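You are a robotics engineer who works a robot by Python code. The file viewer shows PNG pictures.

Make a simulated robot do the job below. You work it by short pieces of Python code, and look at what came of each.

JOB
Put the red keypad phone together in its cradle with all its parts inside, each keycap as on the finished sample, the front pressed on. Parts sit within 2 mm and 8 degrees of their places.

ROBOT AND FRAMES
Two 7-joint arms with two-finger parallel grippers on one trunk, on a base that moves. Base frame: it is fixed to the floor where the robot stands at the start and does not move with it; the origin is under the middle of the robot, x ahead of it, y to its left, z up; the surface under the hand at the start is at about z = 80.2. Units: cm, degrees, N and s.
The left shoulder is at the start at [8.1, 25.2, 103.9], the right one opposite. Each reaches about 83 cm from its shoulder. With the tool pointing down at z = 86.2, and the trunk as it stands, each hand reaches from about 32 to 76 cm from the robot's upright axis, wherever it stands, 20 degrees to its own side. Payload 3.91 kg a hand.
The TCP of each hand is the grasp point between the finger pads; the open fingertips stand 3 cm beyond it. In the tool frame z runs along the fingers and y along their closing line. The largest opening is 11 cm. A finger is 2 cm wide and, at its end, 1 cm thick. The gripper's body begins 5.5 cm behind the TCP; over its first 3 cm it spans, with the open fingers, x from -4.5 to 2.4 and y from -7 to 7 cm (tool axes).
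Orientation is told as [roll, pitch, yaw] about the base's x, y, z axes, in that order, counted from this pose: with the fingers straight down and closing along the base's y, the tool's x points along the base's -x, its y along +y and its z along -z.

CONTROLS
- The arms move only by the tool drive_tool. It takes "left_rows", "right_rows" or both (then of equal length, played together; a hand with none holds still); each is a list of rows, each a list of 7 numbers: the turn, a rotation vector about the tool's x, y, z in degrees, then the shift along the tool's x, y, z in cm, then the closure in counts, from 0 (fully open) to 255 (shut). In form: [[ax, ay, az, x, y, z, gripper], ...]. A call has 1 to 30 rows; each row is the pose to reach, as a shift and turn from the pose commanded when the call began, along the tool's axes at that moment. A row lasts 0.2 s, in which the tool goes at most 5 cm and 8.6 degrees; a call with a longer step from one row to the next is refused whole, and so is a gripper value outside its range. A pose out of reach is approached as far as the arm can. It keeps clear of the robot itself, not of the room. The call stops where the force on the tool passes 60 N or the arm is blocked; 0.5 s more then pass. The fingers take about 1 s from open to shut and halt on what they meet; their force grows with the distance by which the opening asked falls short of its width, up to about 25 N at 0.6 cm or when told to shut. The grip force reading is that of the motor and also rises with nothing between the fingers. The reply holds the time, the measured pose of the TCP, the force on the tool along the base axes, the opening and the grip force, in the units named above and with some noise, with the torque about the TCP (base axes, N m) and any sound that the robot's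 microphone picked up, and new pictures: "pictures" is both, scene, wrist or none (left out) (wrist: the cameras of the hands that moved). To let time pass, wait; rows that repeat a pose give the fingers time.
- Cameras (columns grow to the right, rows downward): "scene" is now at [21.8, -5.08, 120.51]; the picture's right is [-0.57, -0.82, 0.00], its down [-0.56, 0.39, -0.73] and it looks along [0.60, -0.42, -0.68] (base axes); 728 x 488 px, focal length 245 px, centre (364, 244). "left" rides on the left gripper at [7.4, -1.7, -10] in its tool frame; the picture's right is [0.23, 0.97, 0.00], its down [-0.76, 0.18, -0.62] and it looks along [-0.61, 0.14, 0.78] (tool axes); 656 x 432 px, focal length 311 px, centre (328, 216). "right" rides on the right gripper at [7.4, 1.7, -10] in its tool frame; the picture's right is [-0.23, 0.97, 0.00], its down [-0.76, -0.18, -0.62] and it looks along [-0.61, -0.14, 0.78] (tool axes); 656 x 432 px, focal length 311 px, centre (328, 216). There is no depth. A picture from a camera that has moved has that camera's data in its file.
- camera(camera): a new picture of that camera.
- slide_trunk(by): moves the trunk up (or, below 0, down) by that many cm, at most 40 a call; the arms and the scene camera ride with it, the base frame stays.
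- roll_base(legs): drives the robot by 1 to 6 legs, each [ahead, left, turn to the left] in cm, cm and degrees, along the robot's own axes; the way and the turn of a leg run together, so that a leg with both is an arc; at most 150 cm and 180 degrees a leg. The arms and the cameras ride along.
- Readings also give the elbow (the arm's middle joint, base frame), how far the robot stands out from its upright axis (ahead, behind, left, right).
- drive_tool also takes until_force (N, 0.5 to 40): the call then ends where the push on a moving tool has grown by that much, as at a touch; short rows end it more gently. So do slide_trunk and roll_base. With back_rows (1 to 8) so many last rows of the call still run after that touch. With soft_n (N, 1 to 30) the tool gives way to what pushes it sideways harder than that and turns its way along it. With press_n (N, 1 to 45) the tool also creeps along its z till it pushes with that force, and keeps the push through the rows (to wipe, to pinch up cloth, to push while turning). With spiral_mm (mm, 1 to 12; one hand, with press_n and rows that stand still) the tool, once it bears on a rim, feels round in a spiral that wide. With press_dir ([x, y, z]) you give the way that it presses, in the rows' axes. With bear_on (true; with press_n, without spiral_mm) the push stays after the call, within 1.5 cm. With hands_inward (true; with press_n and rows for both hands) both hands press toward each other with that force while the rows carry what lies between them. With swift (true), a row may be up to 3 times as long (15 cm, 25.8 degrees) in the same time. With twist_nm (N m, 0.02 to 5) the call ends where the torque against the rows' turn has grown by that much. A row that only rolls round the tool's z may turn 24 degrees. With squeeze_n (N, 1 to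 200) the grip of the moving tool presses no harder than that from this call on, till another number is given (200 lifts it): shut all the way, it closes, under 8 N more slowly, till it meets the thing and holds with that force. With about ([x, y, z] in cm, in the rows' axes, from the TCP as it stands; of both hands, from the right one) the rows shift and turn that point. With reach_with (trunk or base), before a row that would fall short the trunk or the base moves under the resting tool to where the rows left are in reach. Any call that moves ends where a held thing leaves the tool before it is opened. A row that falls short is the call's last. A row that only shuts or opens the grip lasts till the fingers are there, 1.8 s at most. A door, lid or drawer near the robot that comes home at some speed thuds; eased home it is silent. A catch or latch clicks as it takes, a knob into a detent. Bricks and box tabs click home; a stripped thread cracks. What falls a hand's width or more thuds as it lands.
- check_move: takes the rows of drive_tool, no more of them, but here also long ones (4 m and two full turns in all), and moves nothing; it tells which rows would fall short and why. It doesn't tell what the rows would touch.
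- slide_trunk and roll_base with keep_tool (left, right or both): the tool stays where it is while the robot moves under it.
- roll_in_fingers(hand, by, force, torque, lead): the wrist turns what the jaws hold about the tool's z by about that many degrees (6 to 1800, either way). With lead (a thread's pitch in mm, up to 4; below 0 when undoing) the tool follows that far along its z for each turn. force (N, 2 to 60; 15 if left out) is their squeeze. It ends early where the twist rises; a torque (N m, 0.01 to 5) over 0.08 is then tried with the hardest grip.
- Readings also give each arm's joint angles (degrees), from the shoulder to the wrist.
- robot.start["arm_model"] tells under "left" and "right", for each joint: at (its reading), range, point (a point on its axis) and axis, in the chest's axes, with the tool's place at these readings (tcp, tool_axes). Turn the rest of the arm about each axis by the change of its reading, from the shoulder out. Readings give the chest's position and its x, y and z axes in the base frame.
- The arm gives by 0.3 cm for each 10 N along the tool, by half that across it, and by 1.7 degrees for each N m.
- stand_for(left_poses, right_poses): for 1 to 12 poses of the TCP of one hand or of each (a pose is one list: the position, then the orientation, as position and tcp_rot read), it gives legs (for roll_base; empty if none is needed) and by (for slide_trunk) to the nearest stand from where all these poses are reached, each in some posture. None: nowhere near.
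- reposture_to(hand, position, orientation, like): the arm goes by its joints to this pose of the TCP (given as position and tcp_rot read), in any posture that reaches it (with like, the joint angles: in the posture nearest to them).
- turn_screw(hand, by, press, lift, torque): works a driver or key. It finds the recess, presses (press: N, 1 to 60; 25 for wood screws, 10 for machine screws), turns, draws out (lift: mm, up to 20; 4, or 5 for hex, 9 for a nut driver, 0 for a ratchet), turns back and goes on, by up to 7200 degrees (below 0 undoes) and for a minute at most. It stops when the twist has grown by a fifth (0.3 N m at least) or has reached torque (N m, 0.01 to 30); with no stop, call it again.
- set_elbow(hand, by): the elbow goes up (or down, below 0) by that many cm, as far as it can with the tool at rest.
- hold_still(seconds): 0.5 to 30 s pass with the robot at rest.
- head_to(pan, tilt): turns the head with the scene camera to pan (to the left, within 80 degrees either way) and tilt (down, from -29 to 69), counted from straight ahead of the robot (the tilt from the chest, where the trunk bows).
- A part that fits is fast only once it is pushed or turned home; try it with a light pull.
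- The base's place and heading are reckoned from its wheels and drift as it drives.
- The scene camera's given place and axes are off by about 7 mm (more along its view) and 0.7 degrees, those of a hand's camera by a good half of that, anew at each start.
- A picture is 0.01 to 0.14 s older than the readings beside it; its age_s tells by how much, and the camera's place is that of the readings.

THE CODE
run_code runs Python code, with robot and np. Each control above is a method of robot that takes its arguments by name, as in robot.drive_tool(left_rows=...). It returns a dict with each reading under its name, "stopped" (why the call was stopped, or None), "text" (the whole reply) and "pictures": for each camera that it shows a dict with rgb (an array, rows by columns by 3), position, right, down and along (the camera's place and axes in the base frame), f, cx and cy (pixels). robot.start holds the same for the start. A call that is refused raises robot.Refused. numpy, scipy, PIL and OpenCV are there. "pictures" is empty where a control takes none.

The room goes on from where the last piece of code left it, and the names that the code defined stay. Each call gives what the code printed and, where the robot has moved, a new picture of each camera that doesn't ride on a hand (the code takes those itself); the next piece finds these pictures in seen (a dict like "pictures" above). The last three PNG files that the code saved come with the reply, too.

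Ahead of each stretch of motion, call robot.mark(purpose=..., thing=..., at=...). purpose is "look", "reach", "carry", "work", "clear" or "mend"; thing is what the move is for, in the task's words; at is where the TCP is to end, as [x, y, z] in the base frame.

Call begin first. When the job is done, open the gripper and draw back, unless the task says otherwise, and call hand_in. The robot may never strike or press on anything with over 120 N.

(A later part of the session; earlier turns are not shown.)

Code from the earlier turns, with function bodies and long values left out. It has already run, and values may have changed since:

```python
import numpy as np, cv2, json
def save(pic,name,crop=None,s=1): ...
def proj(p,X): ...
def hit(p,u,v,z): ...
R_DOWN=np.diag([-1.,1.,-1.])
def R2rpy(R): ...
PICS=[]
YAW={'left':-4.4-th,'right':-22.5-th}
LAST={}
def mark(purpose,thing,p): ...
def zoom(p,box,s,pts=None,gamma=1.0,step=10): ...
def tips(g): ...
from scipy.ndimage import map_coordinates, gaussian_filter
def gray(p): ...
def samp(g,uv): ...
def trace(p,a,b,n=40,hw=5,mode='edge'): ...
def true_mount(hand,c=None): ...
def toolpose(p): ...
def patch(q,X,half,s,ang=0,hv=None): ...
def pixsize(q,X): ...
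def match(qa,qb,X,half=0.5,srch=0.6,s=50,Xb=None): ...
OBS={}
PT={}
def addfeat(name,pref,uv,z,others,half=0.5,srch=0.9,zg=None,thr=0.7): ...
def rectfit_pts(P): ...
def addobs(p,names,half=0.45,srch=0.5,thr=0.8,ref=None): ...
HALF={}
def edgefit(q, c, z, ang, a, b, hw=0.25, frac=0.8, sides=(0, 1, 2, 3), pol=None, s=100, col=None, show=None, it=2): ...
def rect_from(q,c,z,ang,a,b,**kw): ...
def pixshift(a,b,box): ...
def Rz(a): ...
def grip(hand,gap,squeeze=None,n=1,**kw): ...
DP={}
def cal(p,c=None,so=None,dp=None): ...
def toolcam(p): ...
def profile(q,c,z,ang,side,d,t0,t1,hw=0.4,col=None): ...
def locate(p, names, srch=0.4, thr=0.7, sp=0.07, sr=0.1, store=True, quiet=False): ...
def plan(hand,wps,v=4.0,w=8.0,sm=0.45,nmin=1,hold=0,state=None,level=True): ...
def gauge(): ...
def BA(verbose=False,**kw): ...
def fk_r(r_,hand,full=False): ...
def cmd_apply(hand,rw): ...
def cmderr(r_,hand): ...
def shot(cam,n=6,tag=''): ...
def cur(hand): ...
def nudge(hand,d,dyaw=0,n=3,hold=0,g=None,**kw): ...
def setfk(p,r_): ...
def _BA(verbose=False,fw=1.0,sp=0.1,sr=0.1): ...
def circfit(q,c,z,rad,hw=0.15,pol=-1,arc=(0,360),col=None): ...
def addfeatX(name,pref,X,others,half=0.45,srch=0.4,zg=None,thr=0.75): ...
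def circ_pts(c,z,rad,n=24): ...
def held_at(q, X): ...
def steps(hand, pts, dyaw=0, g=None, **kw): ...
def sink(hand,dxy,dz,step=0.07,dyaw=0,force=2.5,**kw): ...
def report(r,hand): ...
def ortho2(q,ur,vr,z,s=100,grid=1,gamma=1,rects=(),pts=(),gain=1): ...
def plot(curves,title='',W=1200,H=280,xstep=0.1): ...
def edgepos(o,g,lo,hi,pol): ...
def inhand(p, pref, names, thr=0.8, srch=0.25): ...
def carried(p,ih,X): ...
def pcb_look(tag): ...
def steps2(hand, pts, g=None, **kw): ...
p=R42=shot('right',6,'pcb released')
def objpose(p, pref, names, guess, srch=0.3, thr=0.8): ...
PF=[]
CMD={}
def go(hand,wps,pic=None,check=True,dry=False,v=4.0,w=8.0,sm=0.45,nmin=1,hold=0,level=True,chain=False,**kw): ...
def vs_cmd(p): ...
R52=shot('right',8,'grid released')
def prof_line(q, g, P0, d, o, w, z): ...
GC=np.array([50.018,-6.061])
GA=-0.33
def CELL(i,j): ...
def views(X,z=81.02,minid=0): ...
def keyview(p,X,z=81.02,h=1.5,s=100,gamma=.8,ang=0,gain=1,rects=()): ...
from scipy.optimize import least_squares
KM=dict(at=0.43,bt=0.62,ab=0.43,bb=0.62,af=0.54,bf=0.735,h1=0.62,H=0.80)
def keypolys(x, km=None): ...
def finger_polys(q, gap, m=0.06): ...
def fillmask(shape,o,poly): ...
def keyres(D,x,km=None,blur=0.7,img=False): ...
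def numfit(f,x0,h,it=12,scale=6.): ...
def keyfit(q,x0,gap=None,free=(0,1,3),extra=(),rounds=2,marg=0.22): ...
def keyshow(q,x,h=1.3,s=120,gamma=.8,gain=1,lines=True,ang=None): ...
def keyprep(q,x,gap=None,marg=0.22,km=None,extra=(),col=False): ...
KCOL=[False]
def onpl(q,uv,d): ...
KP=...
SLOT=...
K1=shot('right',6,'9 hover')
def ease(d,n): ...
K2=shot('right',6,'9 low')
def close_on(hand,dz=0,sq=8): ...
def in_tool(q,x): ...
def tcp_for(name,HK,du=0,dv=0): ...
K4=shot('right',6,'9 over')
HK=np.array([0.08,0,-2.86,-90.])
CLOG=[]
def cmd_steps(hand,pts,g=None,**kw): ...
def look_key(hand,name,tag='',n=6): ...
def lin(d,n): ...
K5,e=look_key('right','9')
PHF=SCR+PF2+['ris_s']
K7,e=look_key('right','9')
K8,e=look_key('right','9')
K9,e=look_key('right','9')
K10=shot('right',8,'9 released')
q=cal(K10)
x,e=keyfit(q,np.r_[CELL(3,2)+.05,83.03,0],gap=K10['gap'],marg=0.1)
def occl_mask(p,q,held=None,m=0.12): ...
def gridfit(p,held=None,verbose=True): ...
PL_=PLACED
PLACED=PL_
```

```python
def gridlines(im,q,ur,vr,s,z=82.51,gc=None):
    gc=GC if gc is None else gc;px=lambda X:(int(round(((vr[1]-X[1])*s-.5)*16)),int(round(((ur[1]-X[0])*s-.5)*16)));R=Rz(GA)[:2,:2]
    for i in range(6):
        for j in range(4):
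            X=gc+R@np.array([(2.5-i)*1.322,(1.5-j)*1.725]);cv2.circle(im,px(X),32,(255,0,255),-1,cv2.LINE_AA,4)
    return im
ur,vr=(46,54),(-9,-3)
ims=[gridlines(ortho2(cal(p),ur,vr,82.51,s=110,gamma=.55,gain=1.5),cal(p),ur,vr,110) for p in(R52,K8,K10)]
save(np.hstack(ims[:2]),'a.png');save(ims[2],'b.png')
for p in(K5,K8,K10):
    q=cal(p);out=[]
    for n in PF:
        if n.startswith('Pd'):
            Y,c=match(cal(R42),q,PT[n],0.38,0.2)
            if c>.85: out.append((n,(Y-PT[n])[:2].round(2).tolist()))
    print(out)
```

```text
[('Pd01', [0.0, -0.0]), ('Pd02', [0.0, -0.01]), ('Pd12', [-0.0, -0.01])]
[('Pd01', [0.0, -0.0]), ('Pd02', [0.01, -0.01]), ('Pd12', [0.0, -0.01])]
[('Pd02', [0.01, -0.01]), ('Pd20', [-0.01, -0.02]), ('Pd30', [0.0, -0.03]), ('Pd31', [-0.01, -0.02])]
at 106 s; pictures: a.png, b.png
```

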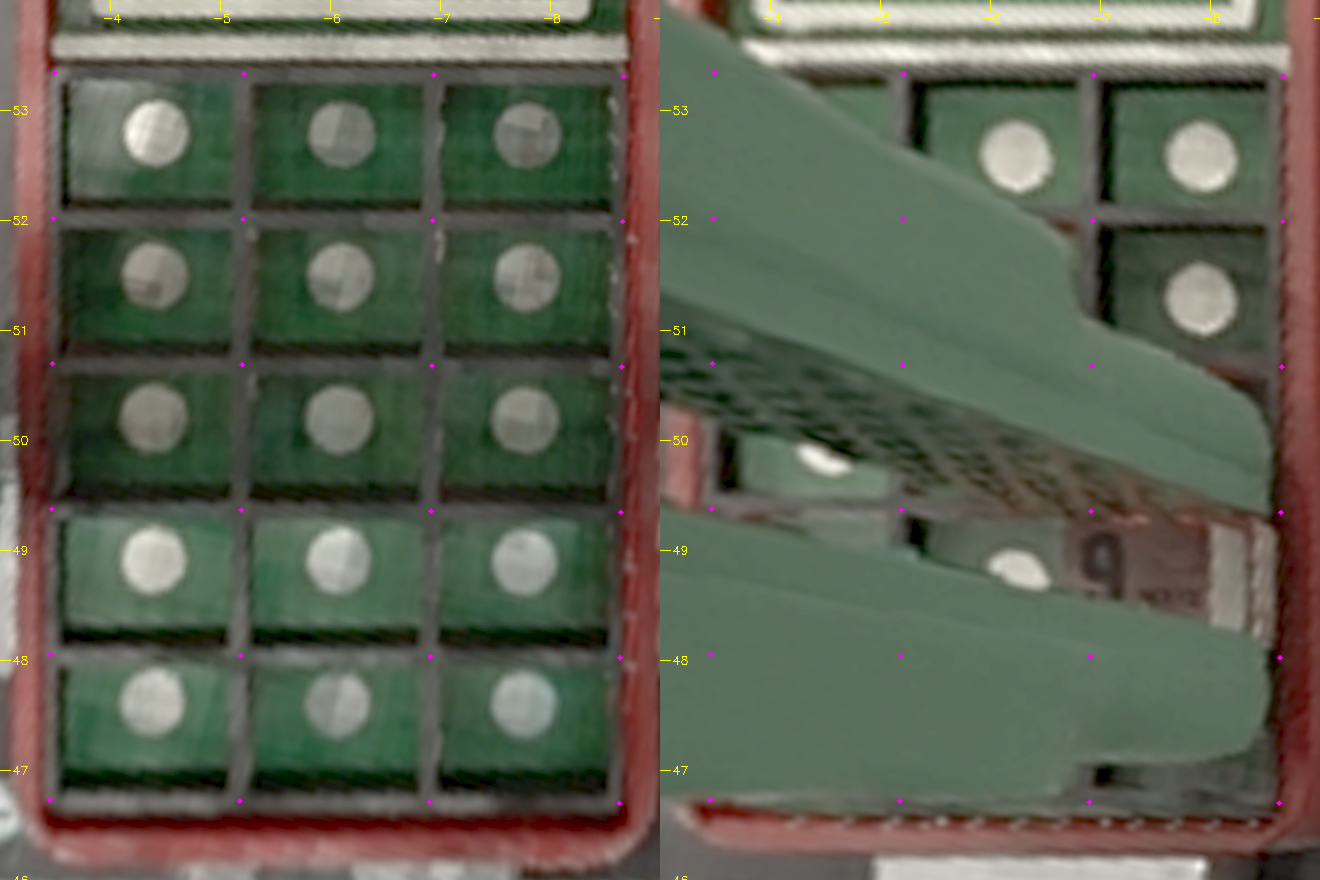

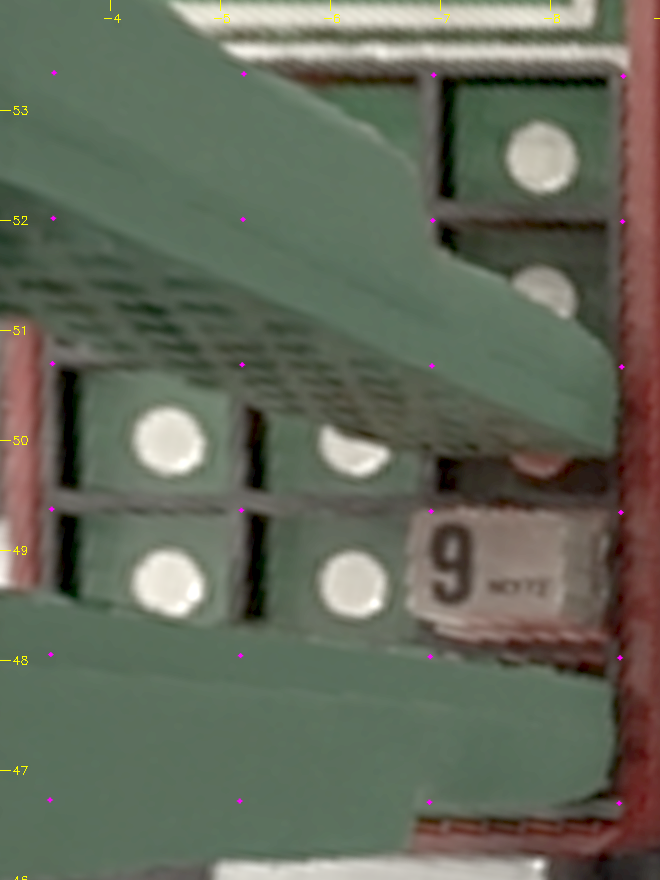

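```python
from scipy.special import erf
GC=np.array([50.052,-6.063]);GZ=82.57;PU,PV=1.32,1.72
def CELL(i,j): return GC+(Rz(GA)@np.array([(2-i)*PU,(1-j)*PV,0]))[:2]
def gridfit(p,held=None,verbose=True,empty_only=False):
    q=cal(p);M=occl_mask(p,q,held,m=0.07);I=p['rgb'].astype(float);R=Rz(GA)[:2,:2];ds=np.arange(-.14,.1401,.005);res={0:[],1:[]}
    occ={SLOT[k] for k in PLACED}
    def one(P0,d,ax,L,cells):
        n=np.array([-d[1],d[0]]);X=np.r_[P0,GZ];w=(GZ-82.24)*((q['position']-X)[:2]@d)/(q['position'][2]-GZ);sg=1 if w>0 else -1;w=abs(w)
        if cells[0 if sg>0 else 1] in occ: w=min(w,0.07)
        o=np.arange(-0.22,0.2+w+0.02,0.015)
        P=P0[None,None]+(sg*o)[None,:,None]*d+np.linspace(-.1,.1,5)[:,None,None]*n
        uv=proj(q,np.concatenate([P,np.full(P.shape[:2]+(1,),GZ)],-1))
        if uv.min()<2 or uv[...,0].max()>653 or uv[...,1].max()>429 or M[uv[...,1].astype(int),uv[...,0].astype(int)].any(): return
        y=np.stack([samp(I[...,c],uv).mean(0) for c in range(3)],1);sig=0.75/np.linalg.norm(uv[2,-1]-uv[2,0])*(o[-1]-o[0]);E=[]
        for s_ in ds:
            st=lambda e:.5+.5*erf((o-e-sg*s_)/sig/2**.5);a,b,c=st(-.06),st(.06),st(.06+w)
            A=np.stack([1-a,a-b]+([b-c,c] if w>0.05 else [b]),1);cf=np.linalg.lstsq(A,y,rcond=None)[0];E.append(((A@cf-y)**2).mean())
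        E=np.array(E);res[ax].append((L,np.log(E+0.5),ds[E.argmin()],any(c in occ for c in cells)))
    I=I
    for i in range(1,5):
        for j in range(3):
            for dv in(-.55,.55):
                L=np.array([(2.5-i)*PU,(1-j)*PV+dv]);one(GC+R@L,R[:,0],0,L,((i-1,j),(i,j)))
    for j in(1,2):
        for i in range(5):
            for du in(-.35,.35):
                L=np.array([(2-i)*PU+du,(1.5-j)*PV]);one(GC+R@L,R[:,1],1,L,((i,j-1),(i,j)))
    d=np.zeros(2)
    for ax in(0,1):
        if res[ax]: d[ax]=ds[np.sum([r_[1]*(0.3 if r_[3] else 1) for r_ in res[ax]],0).argmin()]
    if verbose: print('  grid shift',d.round(3),'U',[round(float(r_[2]),2) for r_ in res[0]],'V',[round(float(r_[2]),2) for r_ in res[1]])
    return d
def samp(g,uv):
    uv=np.asarray(uv);x0,y0=np.maximum(np.floor(uv.reshape(-1,2).min(0)).astype(int)-6,0);x1,y1=np.ceil(uv.reshape(-1,2).max(0)).astype(int)+6
    return map_coordinates(g[y0:max(y1,y0+2),x0:max(x1,x0+2)],[uv[...,1]-.5-y0,uv[...,0]-.5-x0],order=3,mode='nearest')
PLACED={}
for p in(R52,K4,K5,K7,K8): gridfit(p,held=None if p is R52 else np.r_[held_at(cal(p),HK[:3]),0])
PLACED=PL_
for p in(K9,K10): gridfit(p)
```

```text
grid shift [-0.005  0.   ] U [-0.01, -0.01, -0.0, -0.01, -0.0, -0.0, -0.0, -0.01, -0.0, -0.01, 0.0, 0.0, 0.0, -0.01, -0.0, -0.0, -0.0, 0.01, -0.01, -0.01, -0.0, -0.0, 0.0, -0.0] V [0.05, 0.05, 0.02, 0.02, 0.01, 0.02, 0.0, 0.01, 0.02, 0.0, 0.0, -0.0, -0.03, -0.05, -0.0, 0.02, 0.01, 0.01, 0.01, -0.01]
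  grid shift [-0.015  0.005] U [-0.01] V [0.01]
  grid shift [-0.01   0.005] U [-0.01] V [0.01]
  grid shift [-0.005  0.005] U [-0.0] V [0.01]
  grid shift [-0.01   0.005] U [-0.01] V [0.01]
  grid shift [ 0.03 -0.01] U [0.03] V [-0.01]
  grid shift [0.025 0.   ] U [0.02, 0.03, 0.04, 0.06] V [0.01, 0.0]
at 106 s; pictures: none, as the robot has not moved
```

```python
GC=np.array([50.08,-6.063])
def look_key(hand,name,tag='',n=6,feat=None):
    p=shot(hand,n,name+' '+tag);u=locate(p,feat or PHF,thr=.6);q=cal(p);kb=held_at(q,(HK[0],HK[1],HK[2]-0.8));c=CELL(*SLOT[name])
    gridfit(p,held=np.r_[held_at(q,HK[:3]),0])
    e=np.r_[c-kb[:2],GZ-kb[2]];print('  tcp',q['tp'].round(3),R2rpy(q['R']).round(2),'| to cell',e.round(3),'dyaw %.2f'%((GA-HK[3]-R2rpy(q['R'])[2]+180)%360-180),'| tcp-cmd',(q['tp']-CMD[hand][0]).round(3))
    CLOG.append((hand,p['id'],q['tp'].copy(),CMD[hand][0].copy(),np.array(LAST['r'][hand+'_joint angles'])))
    return p,e
for k in('9','6'):
    for p in(K1,K2): print(k,keyfit(cal(p),KP[k],gap=p['gap'])[0].round(3))
KP['6']=keyfit(cal(K1),KP['6'])[0]
CMD['right']=(np.array([48.71,-7.858,85.87]),CMD['right'][1])
def see_key(hand,name,feat=None,tag='',show=True):
    p=shot(hand,6,name+' '+tag);KCOL[0]=name in('green','red','blue')
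    if feat: locate(p,feat,thr=.6)
    q=cal(p);x,e=keyfit(q,KP[name],gap=p['gap']);rawz=LAST['r'][hand+'_position'][2]
    print('  key',x.round(3),'rms %.1f'%e,'tcp',q['tp'].round(3),R2rpy(q['R']).round(2),'fk z %.2f raw z %.2f'%(p['tp'][0][2],rawz),'in tool',in_tool(q,x).round(3),'tcp-cmd',(q['tp']-CMD[hand][0]).round(3))
    if show: save(np.hstack([keyshow(q,x,s=160,gain=1.4),keyshow(q,x,s=160,lines=False,gain=1.4)]),'a.png');save(p,'b.png',s=1.5)
    return p,x
k=KP['6'];yw=k[3]+180
mark('reach','keycap 6',(k[0],k[1],83.87))
r=go('right',[(48.71,-7.858,87.3,None,None,1.6),(k[0]-1.2,k[1]+1.2,86.8,yw,2.3),(k[0],k[1],84.9,yw,2.3,1.6)],chain=True)
K11,x=see_key('right','6',feat=PHF)
```

```text
9 [ 63.734 -19.312  81.02  114.499]
9 [ 63.741 -19.283  81.02  113.772]
6 [ 67.066 -27.008  81.02  -82.762]
6 [ 67.063 -26.95   81.02  -83.131]
right t=108.7 p=[ 67.01 -27.21  84.78] rpy=[0.08 0.03] yaw=97.06 gap=2.28 gf=0.1 F=[-0.8  0.8 -0.9] el=[ 57. -57. 105.] q=[132, 68, -98, 127, 92, -87, -20] 
no features
  key [ 67.091 -27.029  81.02  -83.248] rms 6.0 tcp [ 67.009 -27.213  84.777] [ 0.08  0.03 97.06] fk z 84.78 raw z 84.76 in tool [  0.175  -0.109  -3.756 179.693] tcp-cmd [-0.057 -0.205 -0.124]
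at 109 s; pictures: scene, a.png, b.png
```

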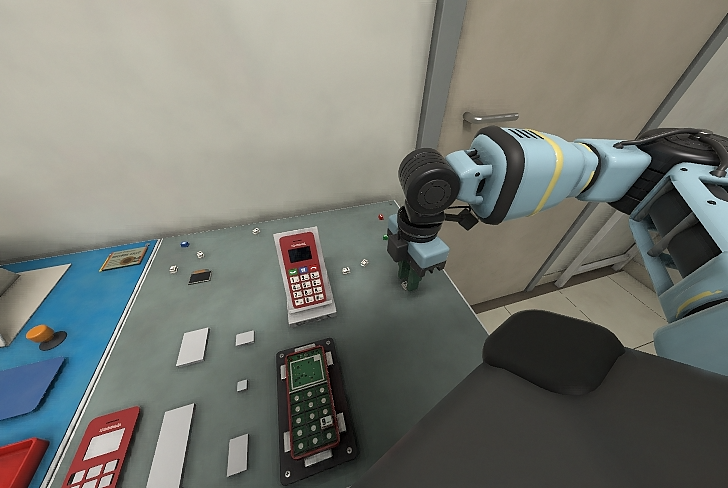

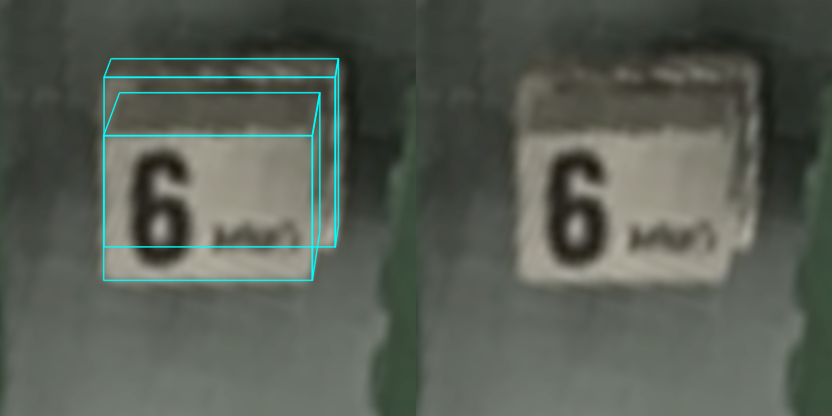

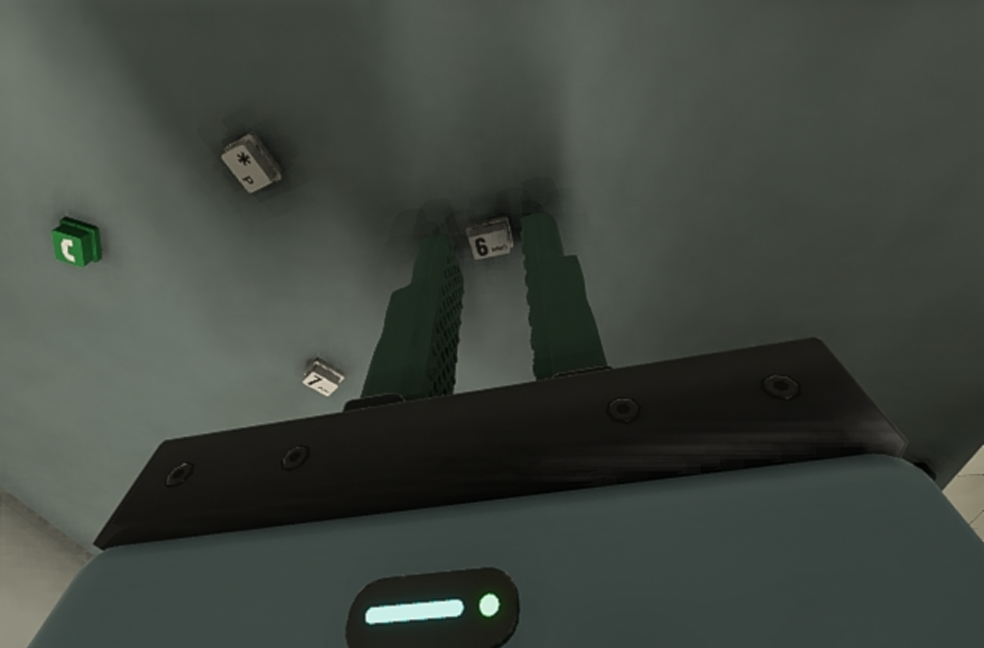

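```python
def descend(hand,x,ztcp,rel,w=0.3,off=(0,0)):
    # aim the commanded pose at the key; w = trust in the measured hover offset
    q=cal(PICS[-1]);res=q['tp']-CMD[hand][0];yaw=x[3]-rel
    tgt=np.r_[x[:2]-(Rz(yaw)@np.r_[off,0])[:2],ztcp];d=tgt-CMD[hand][0]-w*res;dy=(yaw-R2rpy(CMD[hand][1])[2]+180)%360-180
    D=(*d,dy);return cmd_steps(hand,ease(D,max(2,int(np.ceil(np.linalg.norm(d)/0.45)))))
KP['6']=x
for nm,x0 in {'*':(74.4,-30.4,81.02,198),'7':(75.3,-20.85,81.02,220),'green':(82.15,-28.45,81.02,150)}.items():
    KCOL[0]=nm=='green';KP[nm],e=keyfit(cal(K11),x0,rounds=3);print(nm,KP[nm].round(3),e)
ims=[keyshow(cal(K11),KP[n]) for n in('*','7','green')]
descend('right',x,83.86,180)
K12,x=see_key('right','6')
save(np.hstack(ims),'c.png')
```

```text
* [ 74.448 -30.533  81.02  196.952] 6.25962581511912
7 [ 75.409 -20.888  81.02  219.65 ] 10.451448318153853
green [ 82.051 -28.468  81.02  149.857] 7.088863395051832
right t=109.6 p=[ 67.16 -27.16  83.82] rpy=[0.02 0.05] yaw=96.42 gap=2.28 gf=0.0 F=[-0.2 -0.4  0.7] el=[ 58. -57. 105.] q=[130, 68, -99, 127, 90, -86, -19] 
   fk moved [ 0.154  0.049 -0.959] [-0.01 -0.07 -0.64] asked [ 0.042  0.04  -1.003 -0.486]
  key [ 67.138 -27.028  81.02  -82.871] rms 6.7 tcp [ 67.163 -27.164  83.818] [ 0.02  0.05 96.42] fk z 83.82 raw z 83.75 in tool [   0.14     0.009   -2.798 -179.286] tcp-cmd [ 0.055 -0.197 -0.079]
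at 110 s; pictures: scene, a.png, b.png, c.png
```

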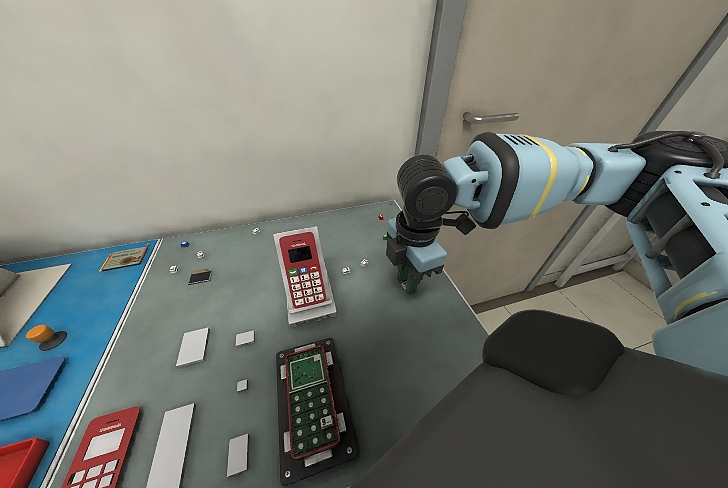

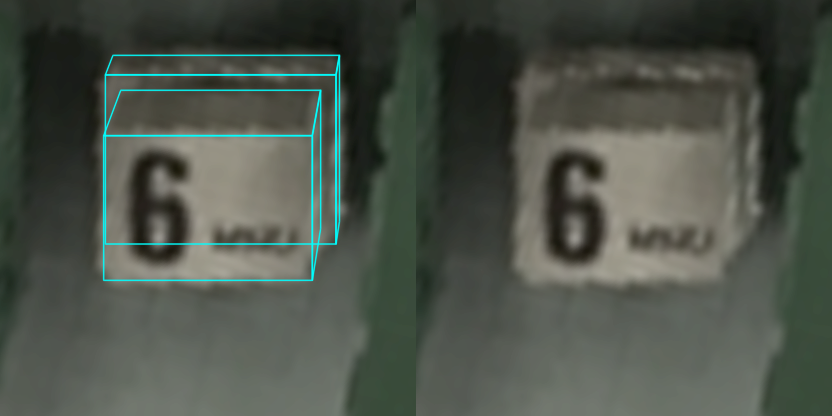

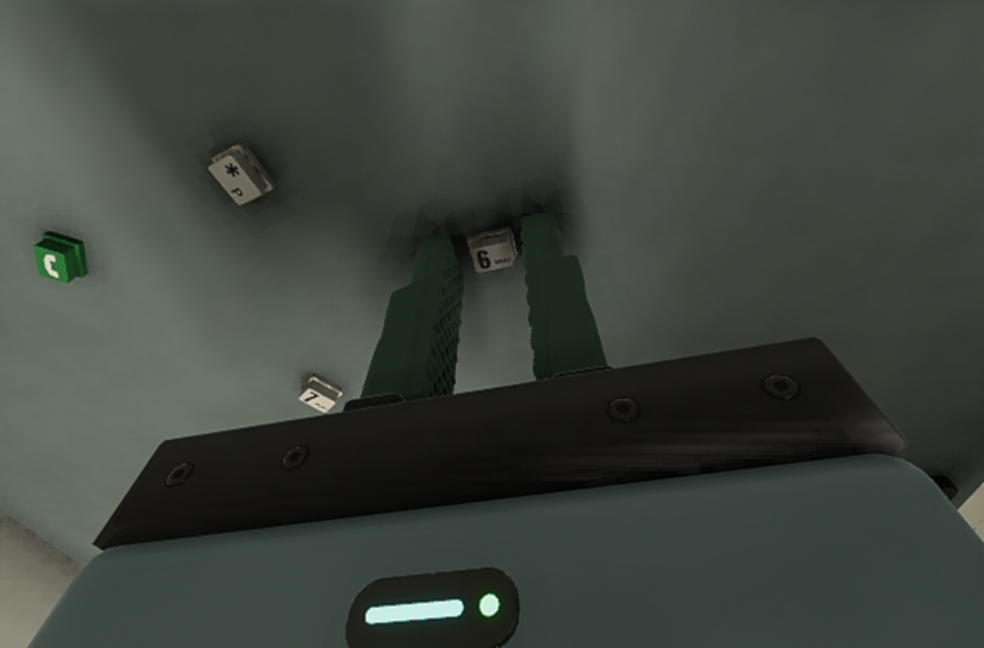

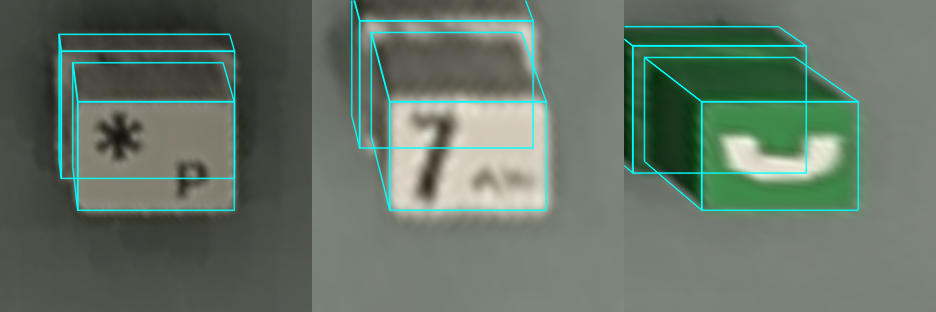

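```python
KOBS={}
def kobs(p,names,x0=None):
    q=cal(p);out=[]
    for n in names:
        KCOL[0]=n in('green','red','blue');x,e=keyfit(q,KP[n],gap=p.get('gap'),rounds=2);KOBS[(p['id'],n)]=(proj(q,x[:3]),x[3]);out.append((n,x.round(2).tolist(),round(e,1)))
    print(p['id'],out)
KP['red']=np.array([90.05,-30.0,81.02,88]);KP['4']=np.array([74.35,-16.45,81.02,180])
kobs(PICS[1],['9','6','4','7','*','green']);kobs(PICS[17],['9','6']);kobs(PICS[8],['green','red']);kobs(K1,['9','6']);kobs(K2,['9','6']);kobs(K11,['6','7','*','green']);kobs(K12,['6','7','*','green'])
for i in(14,15): kobs(PICS[i],['8','3','1'])
def kba(show=None):
    ids=sorted({i for i,n in KOBS});names=sorted({n for i,n in KOBS});base={i:(DP[i].copy() if i in DP else np.zeros(6)) for i in ids}
    loc={i:i in DP and sum(i in OBS[n] for n in OBS)>=4 for i in ids}
    rz={}
    for i in ids:
        p=PICS[i];rz[i]=(p['raw'][0][2]-p['tp'][0][2])*0.4 if 'raw' in p and not loc[i] else 0
    def f(y):
        X={n:np.r_[y[2*k:2*k+2],81.02] for k,n in enumerate(names)};r=[]
        for k,i in enumerate(ids):
            d=y[2*len(names)+6*k:][:6];q=cal(PICS[i],dp=base[i]+d)
            r+=[(d[:3]-[0,0,rz[i]])/([.03,.03,.03] if loc[i] else [.1,.1,.055]),d[3:]/(0.05 if loc[i] else 0.09)]
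            r+=[(proj(q,X[n])-KOBS[(i,n)][0])/0.25 for n in names if (i,n) in KOBS]
        return np.concatenate(r)
    s=least_squares(f,np.r_[np.concatenate([KP[n][:2] for n in names]),np.zeros(6*len(ids))],loss='soft_l1',f_scale=2)
    C=np.linalg.inv(s.jac.T@s.jac)
    for k,n in enumerate(names): KP[n][:2]=s.x[2*k:2*k+2]
    out={}
    for k,i in enumerate(ids):
        j=2*len(names)+6*k;out[i]=base[i]+s.x[j:j+6]
        if show and i in show: print('  pic',i,'tcp',cal(PICS[i],dp=out[i])['tp'].round(3),'sd z %.3f'%np.sqrt(C[j+2,j+2]))
    return out
KD=kba([K11['id'],K12['id']]);print({n:KP[n].round(2).tolist() for n in KP})
```

```text
1 [('9', [63.73, -19.23, 81.02, 113.73], 7.4), ('6', [67.06, -26.94, 81.02, -82.88], 9.9), ('4', [74.26, -16.4, 81.02, 181.61], 6.0), ('7', [75.35, -20.79, 81.02, 219.73], 11.5), ('*', [74.41, -30.42, 81.02, 197.15], 7.2), ('green', [82.04, -28.3, 81.02, 151.29], 4.6)]
17 [('9', [63.77, -19.25, 81.02, 114.6], 9.9), ('6', [67.06, -26.93, 81.02, -82.62], 7.3)]
8 [('green', [81.99, -28.26, 81.02, 150.95], 6.0), ('red', [90.08, -29.82, 81.02, 89.43], 4.6)]
63 [('9', [63.73, -19.31, 81.02, 114.5], 8.3), ('6', [67.07, -27.01, 81.02, -82.88], 6.5)]
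64 [('9', [63.74, -19.28, 81.02, 113.77], 8.7), ('6', [67.06, -26.95, 81.02, -83.28], 6.1)]
73 [('6', [67.09, -27.03, 81.02, -83.33], 6.0), ('7', [75.41, -20.89, 81.02, 219.65], 10.5), ('*', [74.45, -30.53, 81.02, 196.97], 6.3), ('green', [82.05, -28.47, 81.02, 149.86], 7.1)]
74 [('6', [67.14, -27.03, 81.02, -82.87], 6.7), ('7', [75.5, -20.89, 81.02, 219.69], 11.6), ('*', [74.51, -30.56, 81.02, 196.86], 7.2), ('green', [82.14, -28.51, 81.02, 149.79], 6.7)]
14 [('8', [82.4, -10.81, 81.02, 144.17], 8.3), ('3', [86.39, -4.25, 81.02, -40.96], 8.9), ('1', [93.52, 2.24, 81.02, 222.1], 7.5)]
15 [('8', [82.4, -10.8, 81.02, 143.91], 8.3), ('3', [86.4, -4.25, 81.02, -40.91], 9.5), ('1', [93.54, 2.24, 81.02, 222.13], 8.1)]
  pic 73 tcp [ 66.982 -27.143  84.78 ] sd z 0.032
  pic 74 tcp [ 67.09  -27.065  83.782] sd z 0.030
{'9': [63.75, -19.27, 81.02, 114.65], '6': [67.06, -26.95, 81.02, -83.25], '8': [82.4, -10.8, 81.02, 144.05], '3': [86.4, -4.25, 81.02, -40.9], '1': [93.53, 2.24, 81.02, 222.05], '*': [74.43, -30.46, 81.02, 196.95], '7': [75.39, -20.82, 81.02, 219.65], 'green': [82.04, -28.39, 81.02, 149.86], 'red': [90.14, -29.95, 81.02, 88.0], '4': [74.28, -16.43, 81.02, 180.0]}
at 110 s; pictures: none, as the robot has not moved
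```

```python
cmd_steps('right',[(0.028,-0.25,0.07,0)])
close_on('right',0,8)
K13=shot('right',8,'6 held');kobs(K13,['7','*','green']);KD=kba([K12['id'],K13['id']])
def held_fit(p,ztool,rel,u0=0):
    t=toolcam(p);t['tp']=np.zeros(3);t['R']=R_DOWN
    x,e=keyfit(t,np.array([u0,0,ztool,rel]),gap=p['gap']+0.08,free=(0,),rounds=2,marg=0.15);print('  held',x.round(3),round(e,1));return t,x
q=cal(K13,dp=KD[K13['id']]);pre=in_tool(q,KP['6']);print('expected',pre.round(3))
KCOL[0]=False;t,HK=held_fit(K13,pre[2],180,pre[0])
save(np.hstack([keyshow(t,HK,s=160,gain=1.6),keyshow(t,HK,s=160,lines=False,gain=1.6)]),'a.png')
```

```text
right t=110.3 p=[ 67.21 -27.4   83.92] rpy=[0.   0.09] yaw=96.42 gap=2.28 gf=0.1 F=[ 0.1 -0.2 -0.6] el=[ 57. -57. 105.] q=[131, 68, -99, 127, 90, -87, -19] 
   fk moved [ 0.047 -0.237  0.106] [-0.03 -0.01  0.  ] asked [ 0.028 -0.25   0.07   0.   ]
right t=111.3 p=[ 67.16 -27.39  83.92] rpy=[0.01 0.09] yaw=96.52 gap=1.3 gf=8.5 F=[-0.2 -0.3 -1. ] el=[ 57. -57. 105.] q=[131, 68, -99, 127, 90, -87, -19] 
   extra: {'right_mean force': [-0.24, 0.01, -0.07]}
   fk moved [-0.054  0.015 -0.001]
75 [('7', [75.44, -20.84, 81.02, 219.82], 13.3), ('*', [74.49, -30.51, 81.02, 197.08], 6.9), ('green', [82.11, -28.44, 81.02, 149.98], 7.1)]
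  pic 74 tcp [ 67.091 -27.067  83.783] sd z 0.029
  pic 75 tcp [ 67.119 -27.328  83.889] sd z 0.033
expected [   0.379    0.012   -2.869 -179.761]
  held [  0.385   0.     -2.869 180.   ] 4.5
at 111 s; pictures: scene, a.png
```

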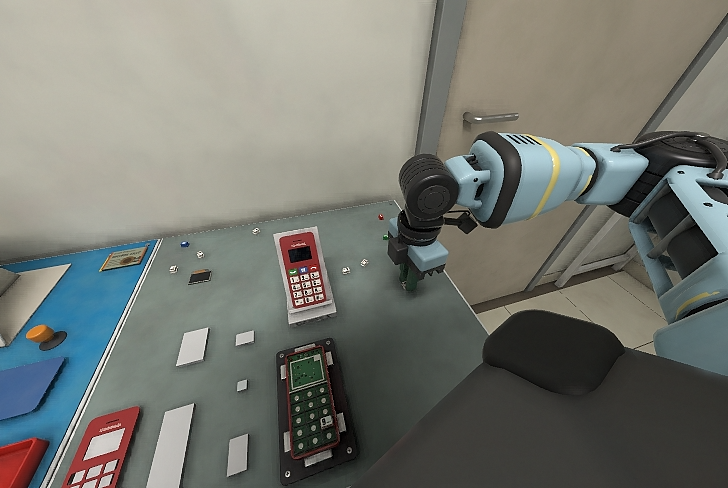

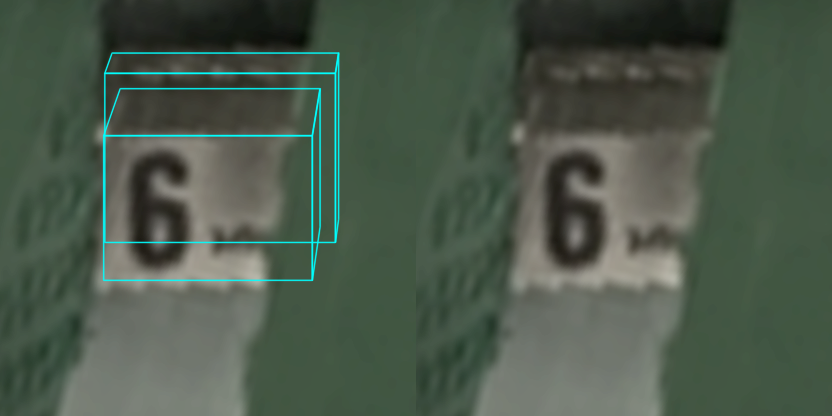

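```python
def carry_key(hand,name,yw,side=-0.4,zb=83.2,via=(),up=86.0,zt=87.8):
    P,y0=tcp_for(name,HK);assert abs((yw-y0+180)%360-180)<3;yw=yw+(y0-yw+180)%360-180;z=zb+0.8-HK[2];c=CMD[hand][0]
    mark('carry','keycap '+name,(P[0],P[1],z-0.8))
    d=np.r_[P[0],P[1]+side]-(np.array(via[-1][:2]) if via else c[:2]);d/=np.linalg.norm(d)
    wps=[(c[0],c[1],up-0.9,None,None,1.6)]+list(via)
    if not via: wps+=[(c[0]+1.5*d[0],c[1]+1.5*d[1],zt-0.6,YAW[hand]+(yw-YAW[hand])*0.06,None)]
    wps+=[(P[0]-1.5*d[0],P[1]+side-1.5*d[1],zt,yw,None),(P[0],P[1]+side,z,yw,None,1.2)]
    return go(hand,wps,chain=True)
carry_key('right','6',180)
K14,e=look_key('right','6')
save(K14,'b.png',s=1.5)
```

```text
right t=114.6 p=[50.54 -8.27 86.81] rpy=[ 0.03 -0.07] yaw=179.09 gap=1.29 gf=8.1 F=[-0.1 -0.1  0.4] el=[ 66. -34. 108.] q=[133, 26, -92, 135, 97, -86, -52] 
located 76 dp [-0.053  0.056  0.137  0.015 -0.029  0.017] n 9 rms 0.16 []
  grid shift [ 0.   -0.01] U [0.13, 0.13, 0.0, -0.0, 0.0, 0.0, -0.01, 0.01, 0.14, 0.0] V [-0.0, 0.0, -0.01, -0.0, -0.0, -0.01, -0.03, -0.01]
  tcp [50.485 -8.218 86.95 ] [  0.01  -0.04 179.11] | to cell [-0.027  0.429 -0.712] dyaw 0.56 | tcp-cmd [ 0.03  -0.032  0.081]
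at 115 s; pictures: scene, b.png
```

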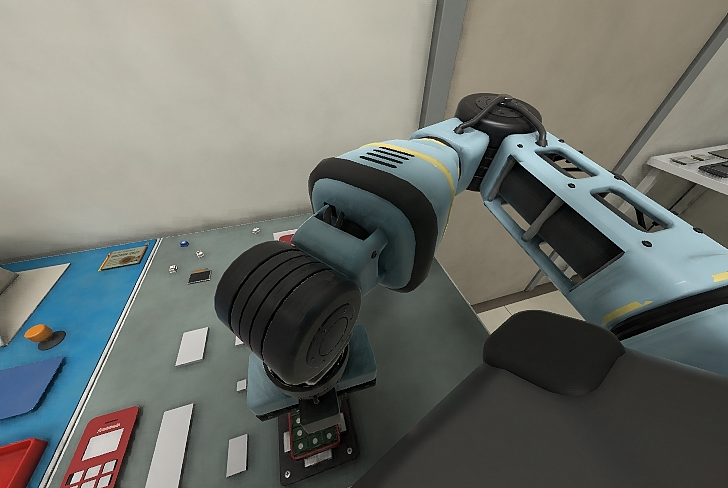

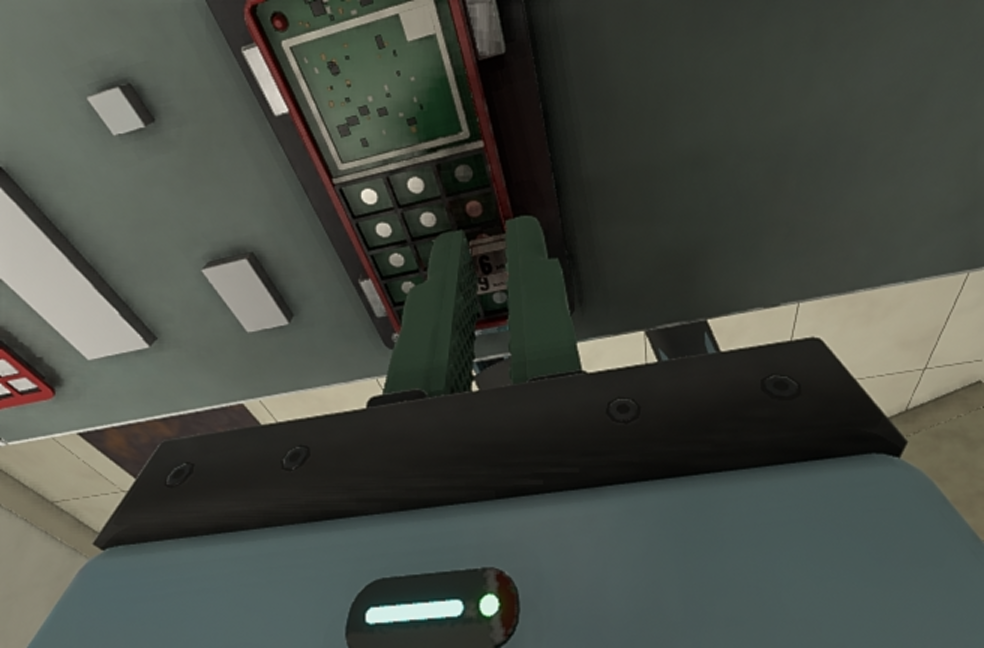

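```python
cmd_steps('right',[(-0.015,0.415,-0.2,0.1),(-0.015,0.415,-0.55,0.1)])
K15,e=look_key('right','6')
save(zoom(K15,(290,120,370,220),8,gamma=.7),'a.png')
```

```text
right t=115.6 p=[50.52 -7.84 86.16] rpy=[ 0.18 -0.13] yaw=179.58 gap=1.29 gf=9.0 F=[0.5 0.1 0.7] el=[ 67. -34. 108.] q=[132, 25, -93, 134, 96, -85, -52] 
   fk moved [-0.016  0.431 -0.657] [-0.15  0.06  0.49] asked [-0.015  0.415 -0.55   0.1  ]
located 77 dp [-0.041  0.101  0.248  0.069 -0.037  0.092] n 8 rms 3.12 [('Ppcb_sq', [0.0, -0.8]), ('Pc2', [10.0, -7.4]), ('Pfr', [-0.8, 0.4])]
  grid shift [-0.005 -0.02 ] U [0.13, 0.13, 0.0, -0.0, -0.0, -0.01, 0.14, -0.01] V [-0.02, -0.02, -0.02, -0.02, -0.01, 0.02, -0.03, -0.02]
  tcp [50.481 -7.742 86.404] [  0.11  -0.09 179.67] | to cell [-0.02  -0.037 -0.166] dyaw -0.00 | tcp-cmd [0.041 0.029 0.085]
at 116 s; pictures: scene, a.png
```

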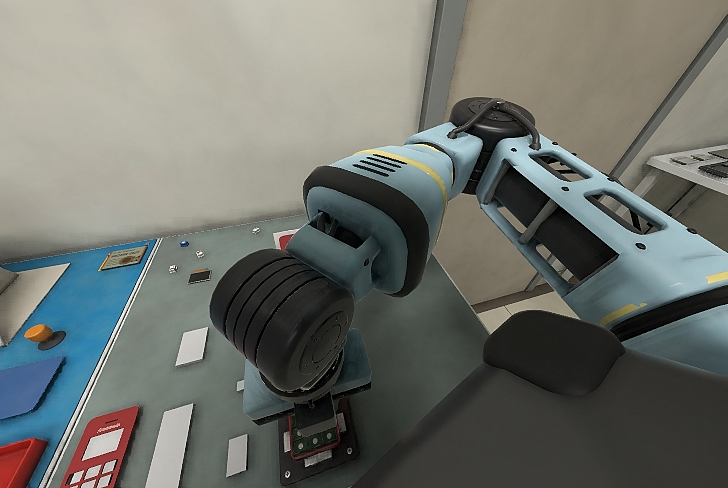

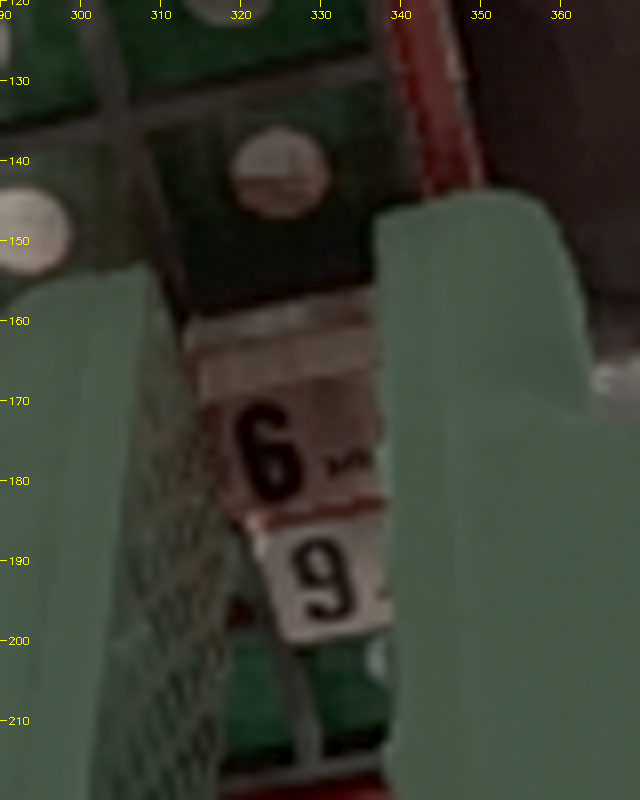

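```python
def locate(p,names,srch=0.4,thr=0.7,sp=0.1,sr=0.1,store=True,quiet=False,dp0=None):
    DP.pop(p['id'],None)
    if dp0 is not None: DP[p['id']]=dp0
    qb=cal(p);X=[];U=[];used=[]
    M=occl_mask(p,qb,m=0.15) if 'gap' in p and p['id']!=9999 else None
    for n in names:
        cand=[i for i in OBS[n] if i!=p['id']]
        def cost(i):
            qa=cal(PICS[i]);da=qa['position']-PT[n];db=qb['position']-PT[n]
            return np.linalg.norm(da/np.linalg.norm(da)-db/np.linalg.norm(db))+np.linalg.norm(da)/25
        uv=proj(qb,PT[n])
        if not(10<uv[0]<646 and 8<uv[1]<300) or (PT[n]-qb['position'])@qb['along']<0: continue
        if M is not None and M[int(uv[1]),int(uv[0])]: continue
        best=(0,None)
        for i0 in sorted(cand,key=cost)[:2]:
            qa=cal(PICS[i0]);Xa=hit(qa,*OBS[n][i0],PT[n][2]);Y,c=match(qa,qb,Xa,HALF.get(n,0.45),srch,Xb=PT[n])
            if c>best[0]: best=(c,Y)
        if best[0]>thr: X.append(PT[n]);U.append(proj(qb,best[1]));used.append(n)
    if not used: DP.pop(p['id'],None);print('no features');return
    X=np.array(X);U=np.array(U);ok=np.ones(len(X),bool);d0=np.zeros(6)
    for it in range(6):
        f=lambda d:np.r_[(proj(cal(p,dp=d),X[ok])-U[ok]).ravel()/0.2,d[:3]/sp,d[3:]/sr]
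        s=least_squares(f,d0,loss='soft_l1',f_scale=2);res=proj(cal(p,dp=s.x),X)-U;e=np.abs(res).max(1)*ok
        if e.max()<0.8 or ok.sum()<=3: break
        ok[e.argmax()]=False
    DP[p['id']]=s.x
    if store:
        for n,u,e,o in zip(used,U,res,ok):
            if o and np.abs(e).max()<.6: OBS[n][p['id']]=u
            else: OBS[n].pop(p['id'],None)
    if not quiet: print('located',p['id'],'dp',s.x.round(3),'n',ok.sum(),'rms %.2f'%np.sqrt((res[ok]**2).mean()),'dropped',[n for n,o in zip(used,ok) if not o])
    return used
DOM=[n for n in PF if n.startswith('Pd')]
def feats(name=None):
    occ={SLOT[k] for k in PLACED};near=lambda i,j:any(abs(i-a)<=1 and abs(j-b)<=0 or (i==a and abs(j-b)<=1) for a,b in occ|({SLOT[name]} if name else set()))
    return PHF+[n for n in DOM if not near(int(n[2]),int(n[3]))]
def re_key(p,hand,name):
    locate(p,feats(name),thr=.7);q=cal(p);kb=held_at(q,(HK[0],HK[1],HK[2]-0.8));c=CELL(*SLOT[name])
    gridfit(p,held=np.r_[held_at(q,HK[:3]),0])
    e=np.r_[c-kb[:2],GZ-kb[2]];print('  tcp',q['tp'].round(3),R2rpy(q['R']).round(2),'| to cell',e.round(3),'dyaw %.2f'%((GA-HK[3]-R2rpy(q['R'])[2]+180)%360-180),'| tcp-cmd',(q['tp']-CMD[hand][0]).round(3),'raw z',LAST['r'][hand+'_position'][2])
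    return e
def look_key(hand,name,tag='',n=6):
    p=shot(hand,n,name+' '+tag);e=re_key(p,hand,name)
    CLOG.append((hand,p['id'],cal(p)['tp'].copy(),CMD[hand][0].copy(),np.array(LAST['r'][hand+'_joint angles'])))
    return p,e
e=re_key(K15,'right','6')
```

```text
located 77 dp [-0.065  0.129  0.197  0.115 -0.07  -0.01 ] n 12 rms 0.23 dropped ['Ppcb_sq']
  grid shift [-0.005 -0.005] U [0.13, 0.14, 0.0, -0.0, -0.01, -0.01, 0.14, -0.0] V [-0.01, -0.01, -0.0, -0.01, 0.0, 0.04, -0.01, 0.02]
  tcp [50.457 -7.713 86.353] [  0.06  -0.06 179.57] | to cell [ 0.002 -0.069 -0.114] dyaw 0.10 | tcp-cmd [0.016 0.057 0.034] raw z 86.37
at 116 s; pictures: none, as the robot has not moved
```

```python
def insert(hand,dxy,dz,force=1.5,step=0.08):
    n=int(np.ceil(dz/step-1e-6));c=CMD[hand][0].copy();z0=cur(hand)[0][2]
    r=cmd_steps(hand,[(dxy[0],dxy[1],-dz*i/n,0) for i in range(1,n+1)],until_force=force)
    if r['stopped']: CMD[hand]=(c+np.r_[dxy,cur(hand)[0][2]-z0],CMD[hand][1])
    return r
insert('right',(0,-0.07),0.32)
K16,e=look_key('right','6')
save(np.hstack([zoom(K15,(290,120,370,220),8,gamma=.7),zoom(K16,(290,120,370,220),8,gamma=.7)]),'a.png')
```

```text
right t=116.9 p=[50.51 -7.83 86.02] rpy=[ 0.02 -0.08] yaw=179.70 gap=1.29 gf=8.1 F=[0.4 0.2 0. ] el=[ 67. -34. 107.] q=[132, 25, -93, 134, 96, -85, -52] stopped in row 4 (right hand): the force on the tool changed by as much as was asked; the commanded pose now l
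   fk moved [-0.012  0.015 -0.137] [ 0.15 -0.05  0.12] asked [ 0.   -0.07 -0.32  0.  ]
located 78 dp [-0.044  0.09   0.145  0.022 -0.03  -0.123] n 12 rms 0.26 dropped ['Ppcb_sq']
  grid shift [-0.005  0.   ] U [-0.01, 0.0, 0.01, 0.13, -0.01, -0.0, -0.0, -0.0] V [0.01, -0.0, 0.0, -0.01, 0.02, 0.0, 0.0, 0.02]
  tcp [50.466 -7.737 86.164] [ -0.    -0.05 179.58] | to cell [-0.008 -0.049  0.075] dyaw 0.09 | tcp-cmd [ 0.026  0.103 -0.018] raw z 86.23
at 117 s; pictures: scene, a.png
```

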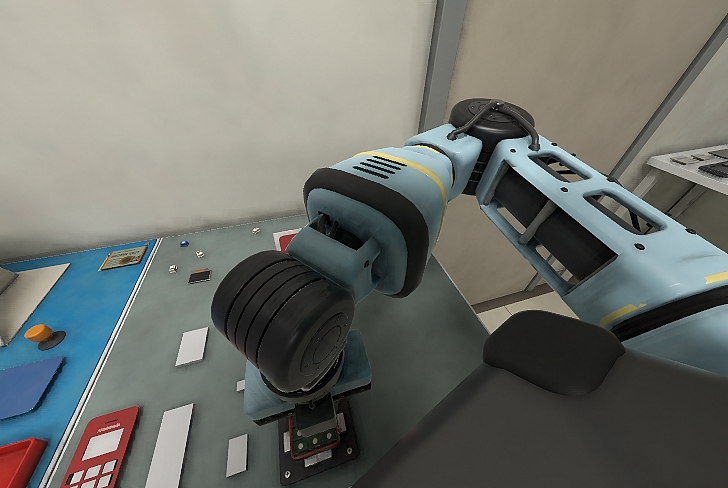

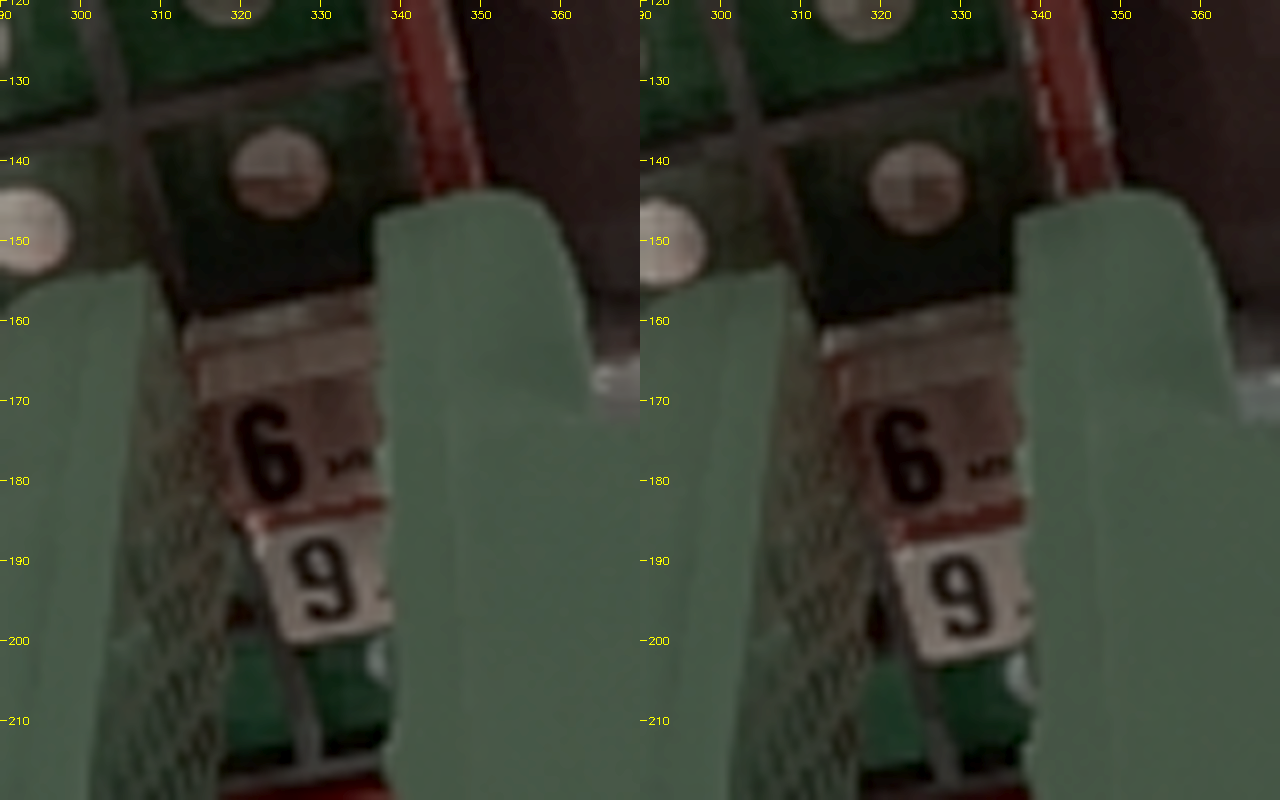

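```python
cmd_steps('right',lin((0,-0.06,0,0),3)+[(0,-0.06,0,0)]*2,press_n=1.5)
print(LAST['r']['text'][:400])
K17,e=look_key('right','6')
t,hk=held_fit(K17,HK[2],180,HK[0])
save(np.hstack([zoom(K16,(290,120,370,220),8,gamma=.7),zoom(K17,(290,120,370,220),8,gamma=.7)]),'a.png')
```

```text
right t=118.1 p=[50.49 -7.93 85.79] rpy=[ 0.07 -0.05] yaw=179.70 gap=1.29 gf=8.5 F=[-0.  -0.2  0. ] el=[ 67. -34. 107.] q=[132, 25, -93, 135, 95, -85, -52] 
   extra: {'right_mean force': [0.16, -0.06, 0.03]}
   fk moved [-0.016 -0.104 -0.231] [-0.05 -0.02 -0.01] asked [ 0.   -0.06  0.    0.  ]
time_s: 118.1
left_position: [56.49, 15.48, 103.39]
left_tcp_rot: [0.0, 0.0, -4.4]
left_ft_force: [0.2, 0.0, 0.4]
left_mean force: [0.05, -0.08, 0.04]
left_ft_torque: [-0.01, -0.02, 0.0]
left_finger_gap: 11.0
left_grip_force: 0.1
left_joint angles: [145.7, 69.7, -80.4, 113.5, -69.8, 113.8, -131.3]
left_elbow: [37.92, 35.83, 108.94]
right_position: [43.58, -26.73, 85.99]
right_tcp_rot: [0.1, 0.0, 1
located 79 dp [-0.045  0.101  0.183  0.014 -0.004 -0.119] n 11 rms 0.25 dropped ['Ppcb_sq']
  grid shift [-0.005 -0.01 ] U [-0.01, 0.01, -0.0, 0.14, -0.0, -0.01, -0.01, 0.0] V [-0.02, -0.01, -0.0, -0.0, 0.04, 0.01, 0.0, 0.04]
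  tcp [50.449 -7.83  85.971] [  0.06  -0.05 179.58] | to cell [0.009 0.048 0.268] dyaw 0.09 | tcp-cmd [ 0.009  0.07  -0.211] raw z 85.99
  held [  0.49    0.     -2.869 180.   ] 3.6
at 118 s; pictures: scene, a.png
```

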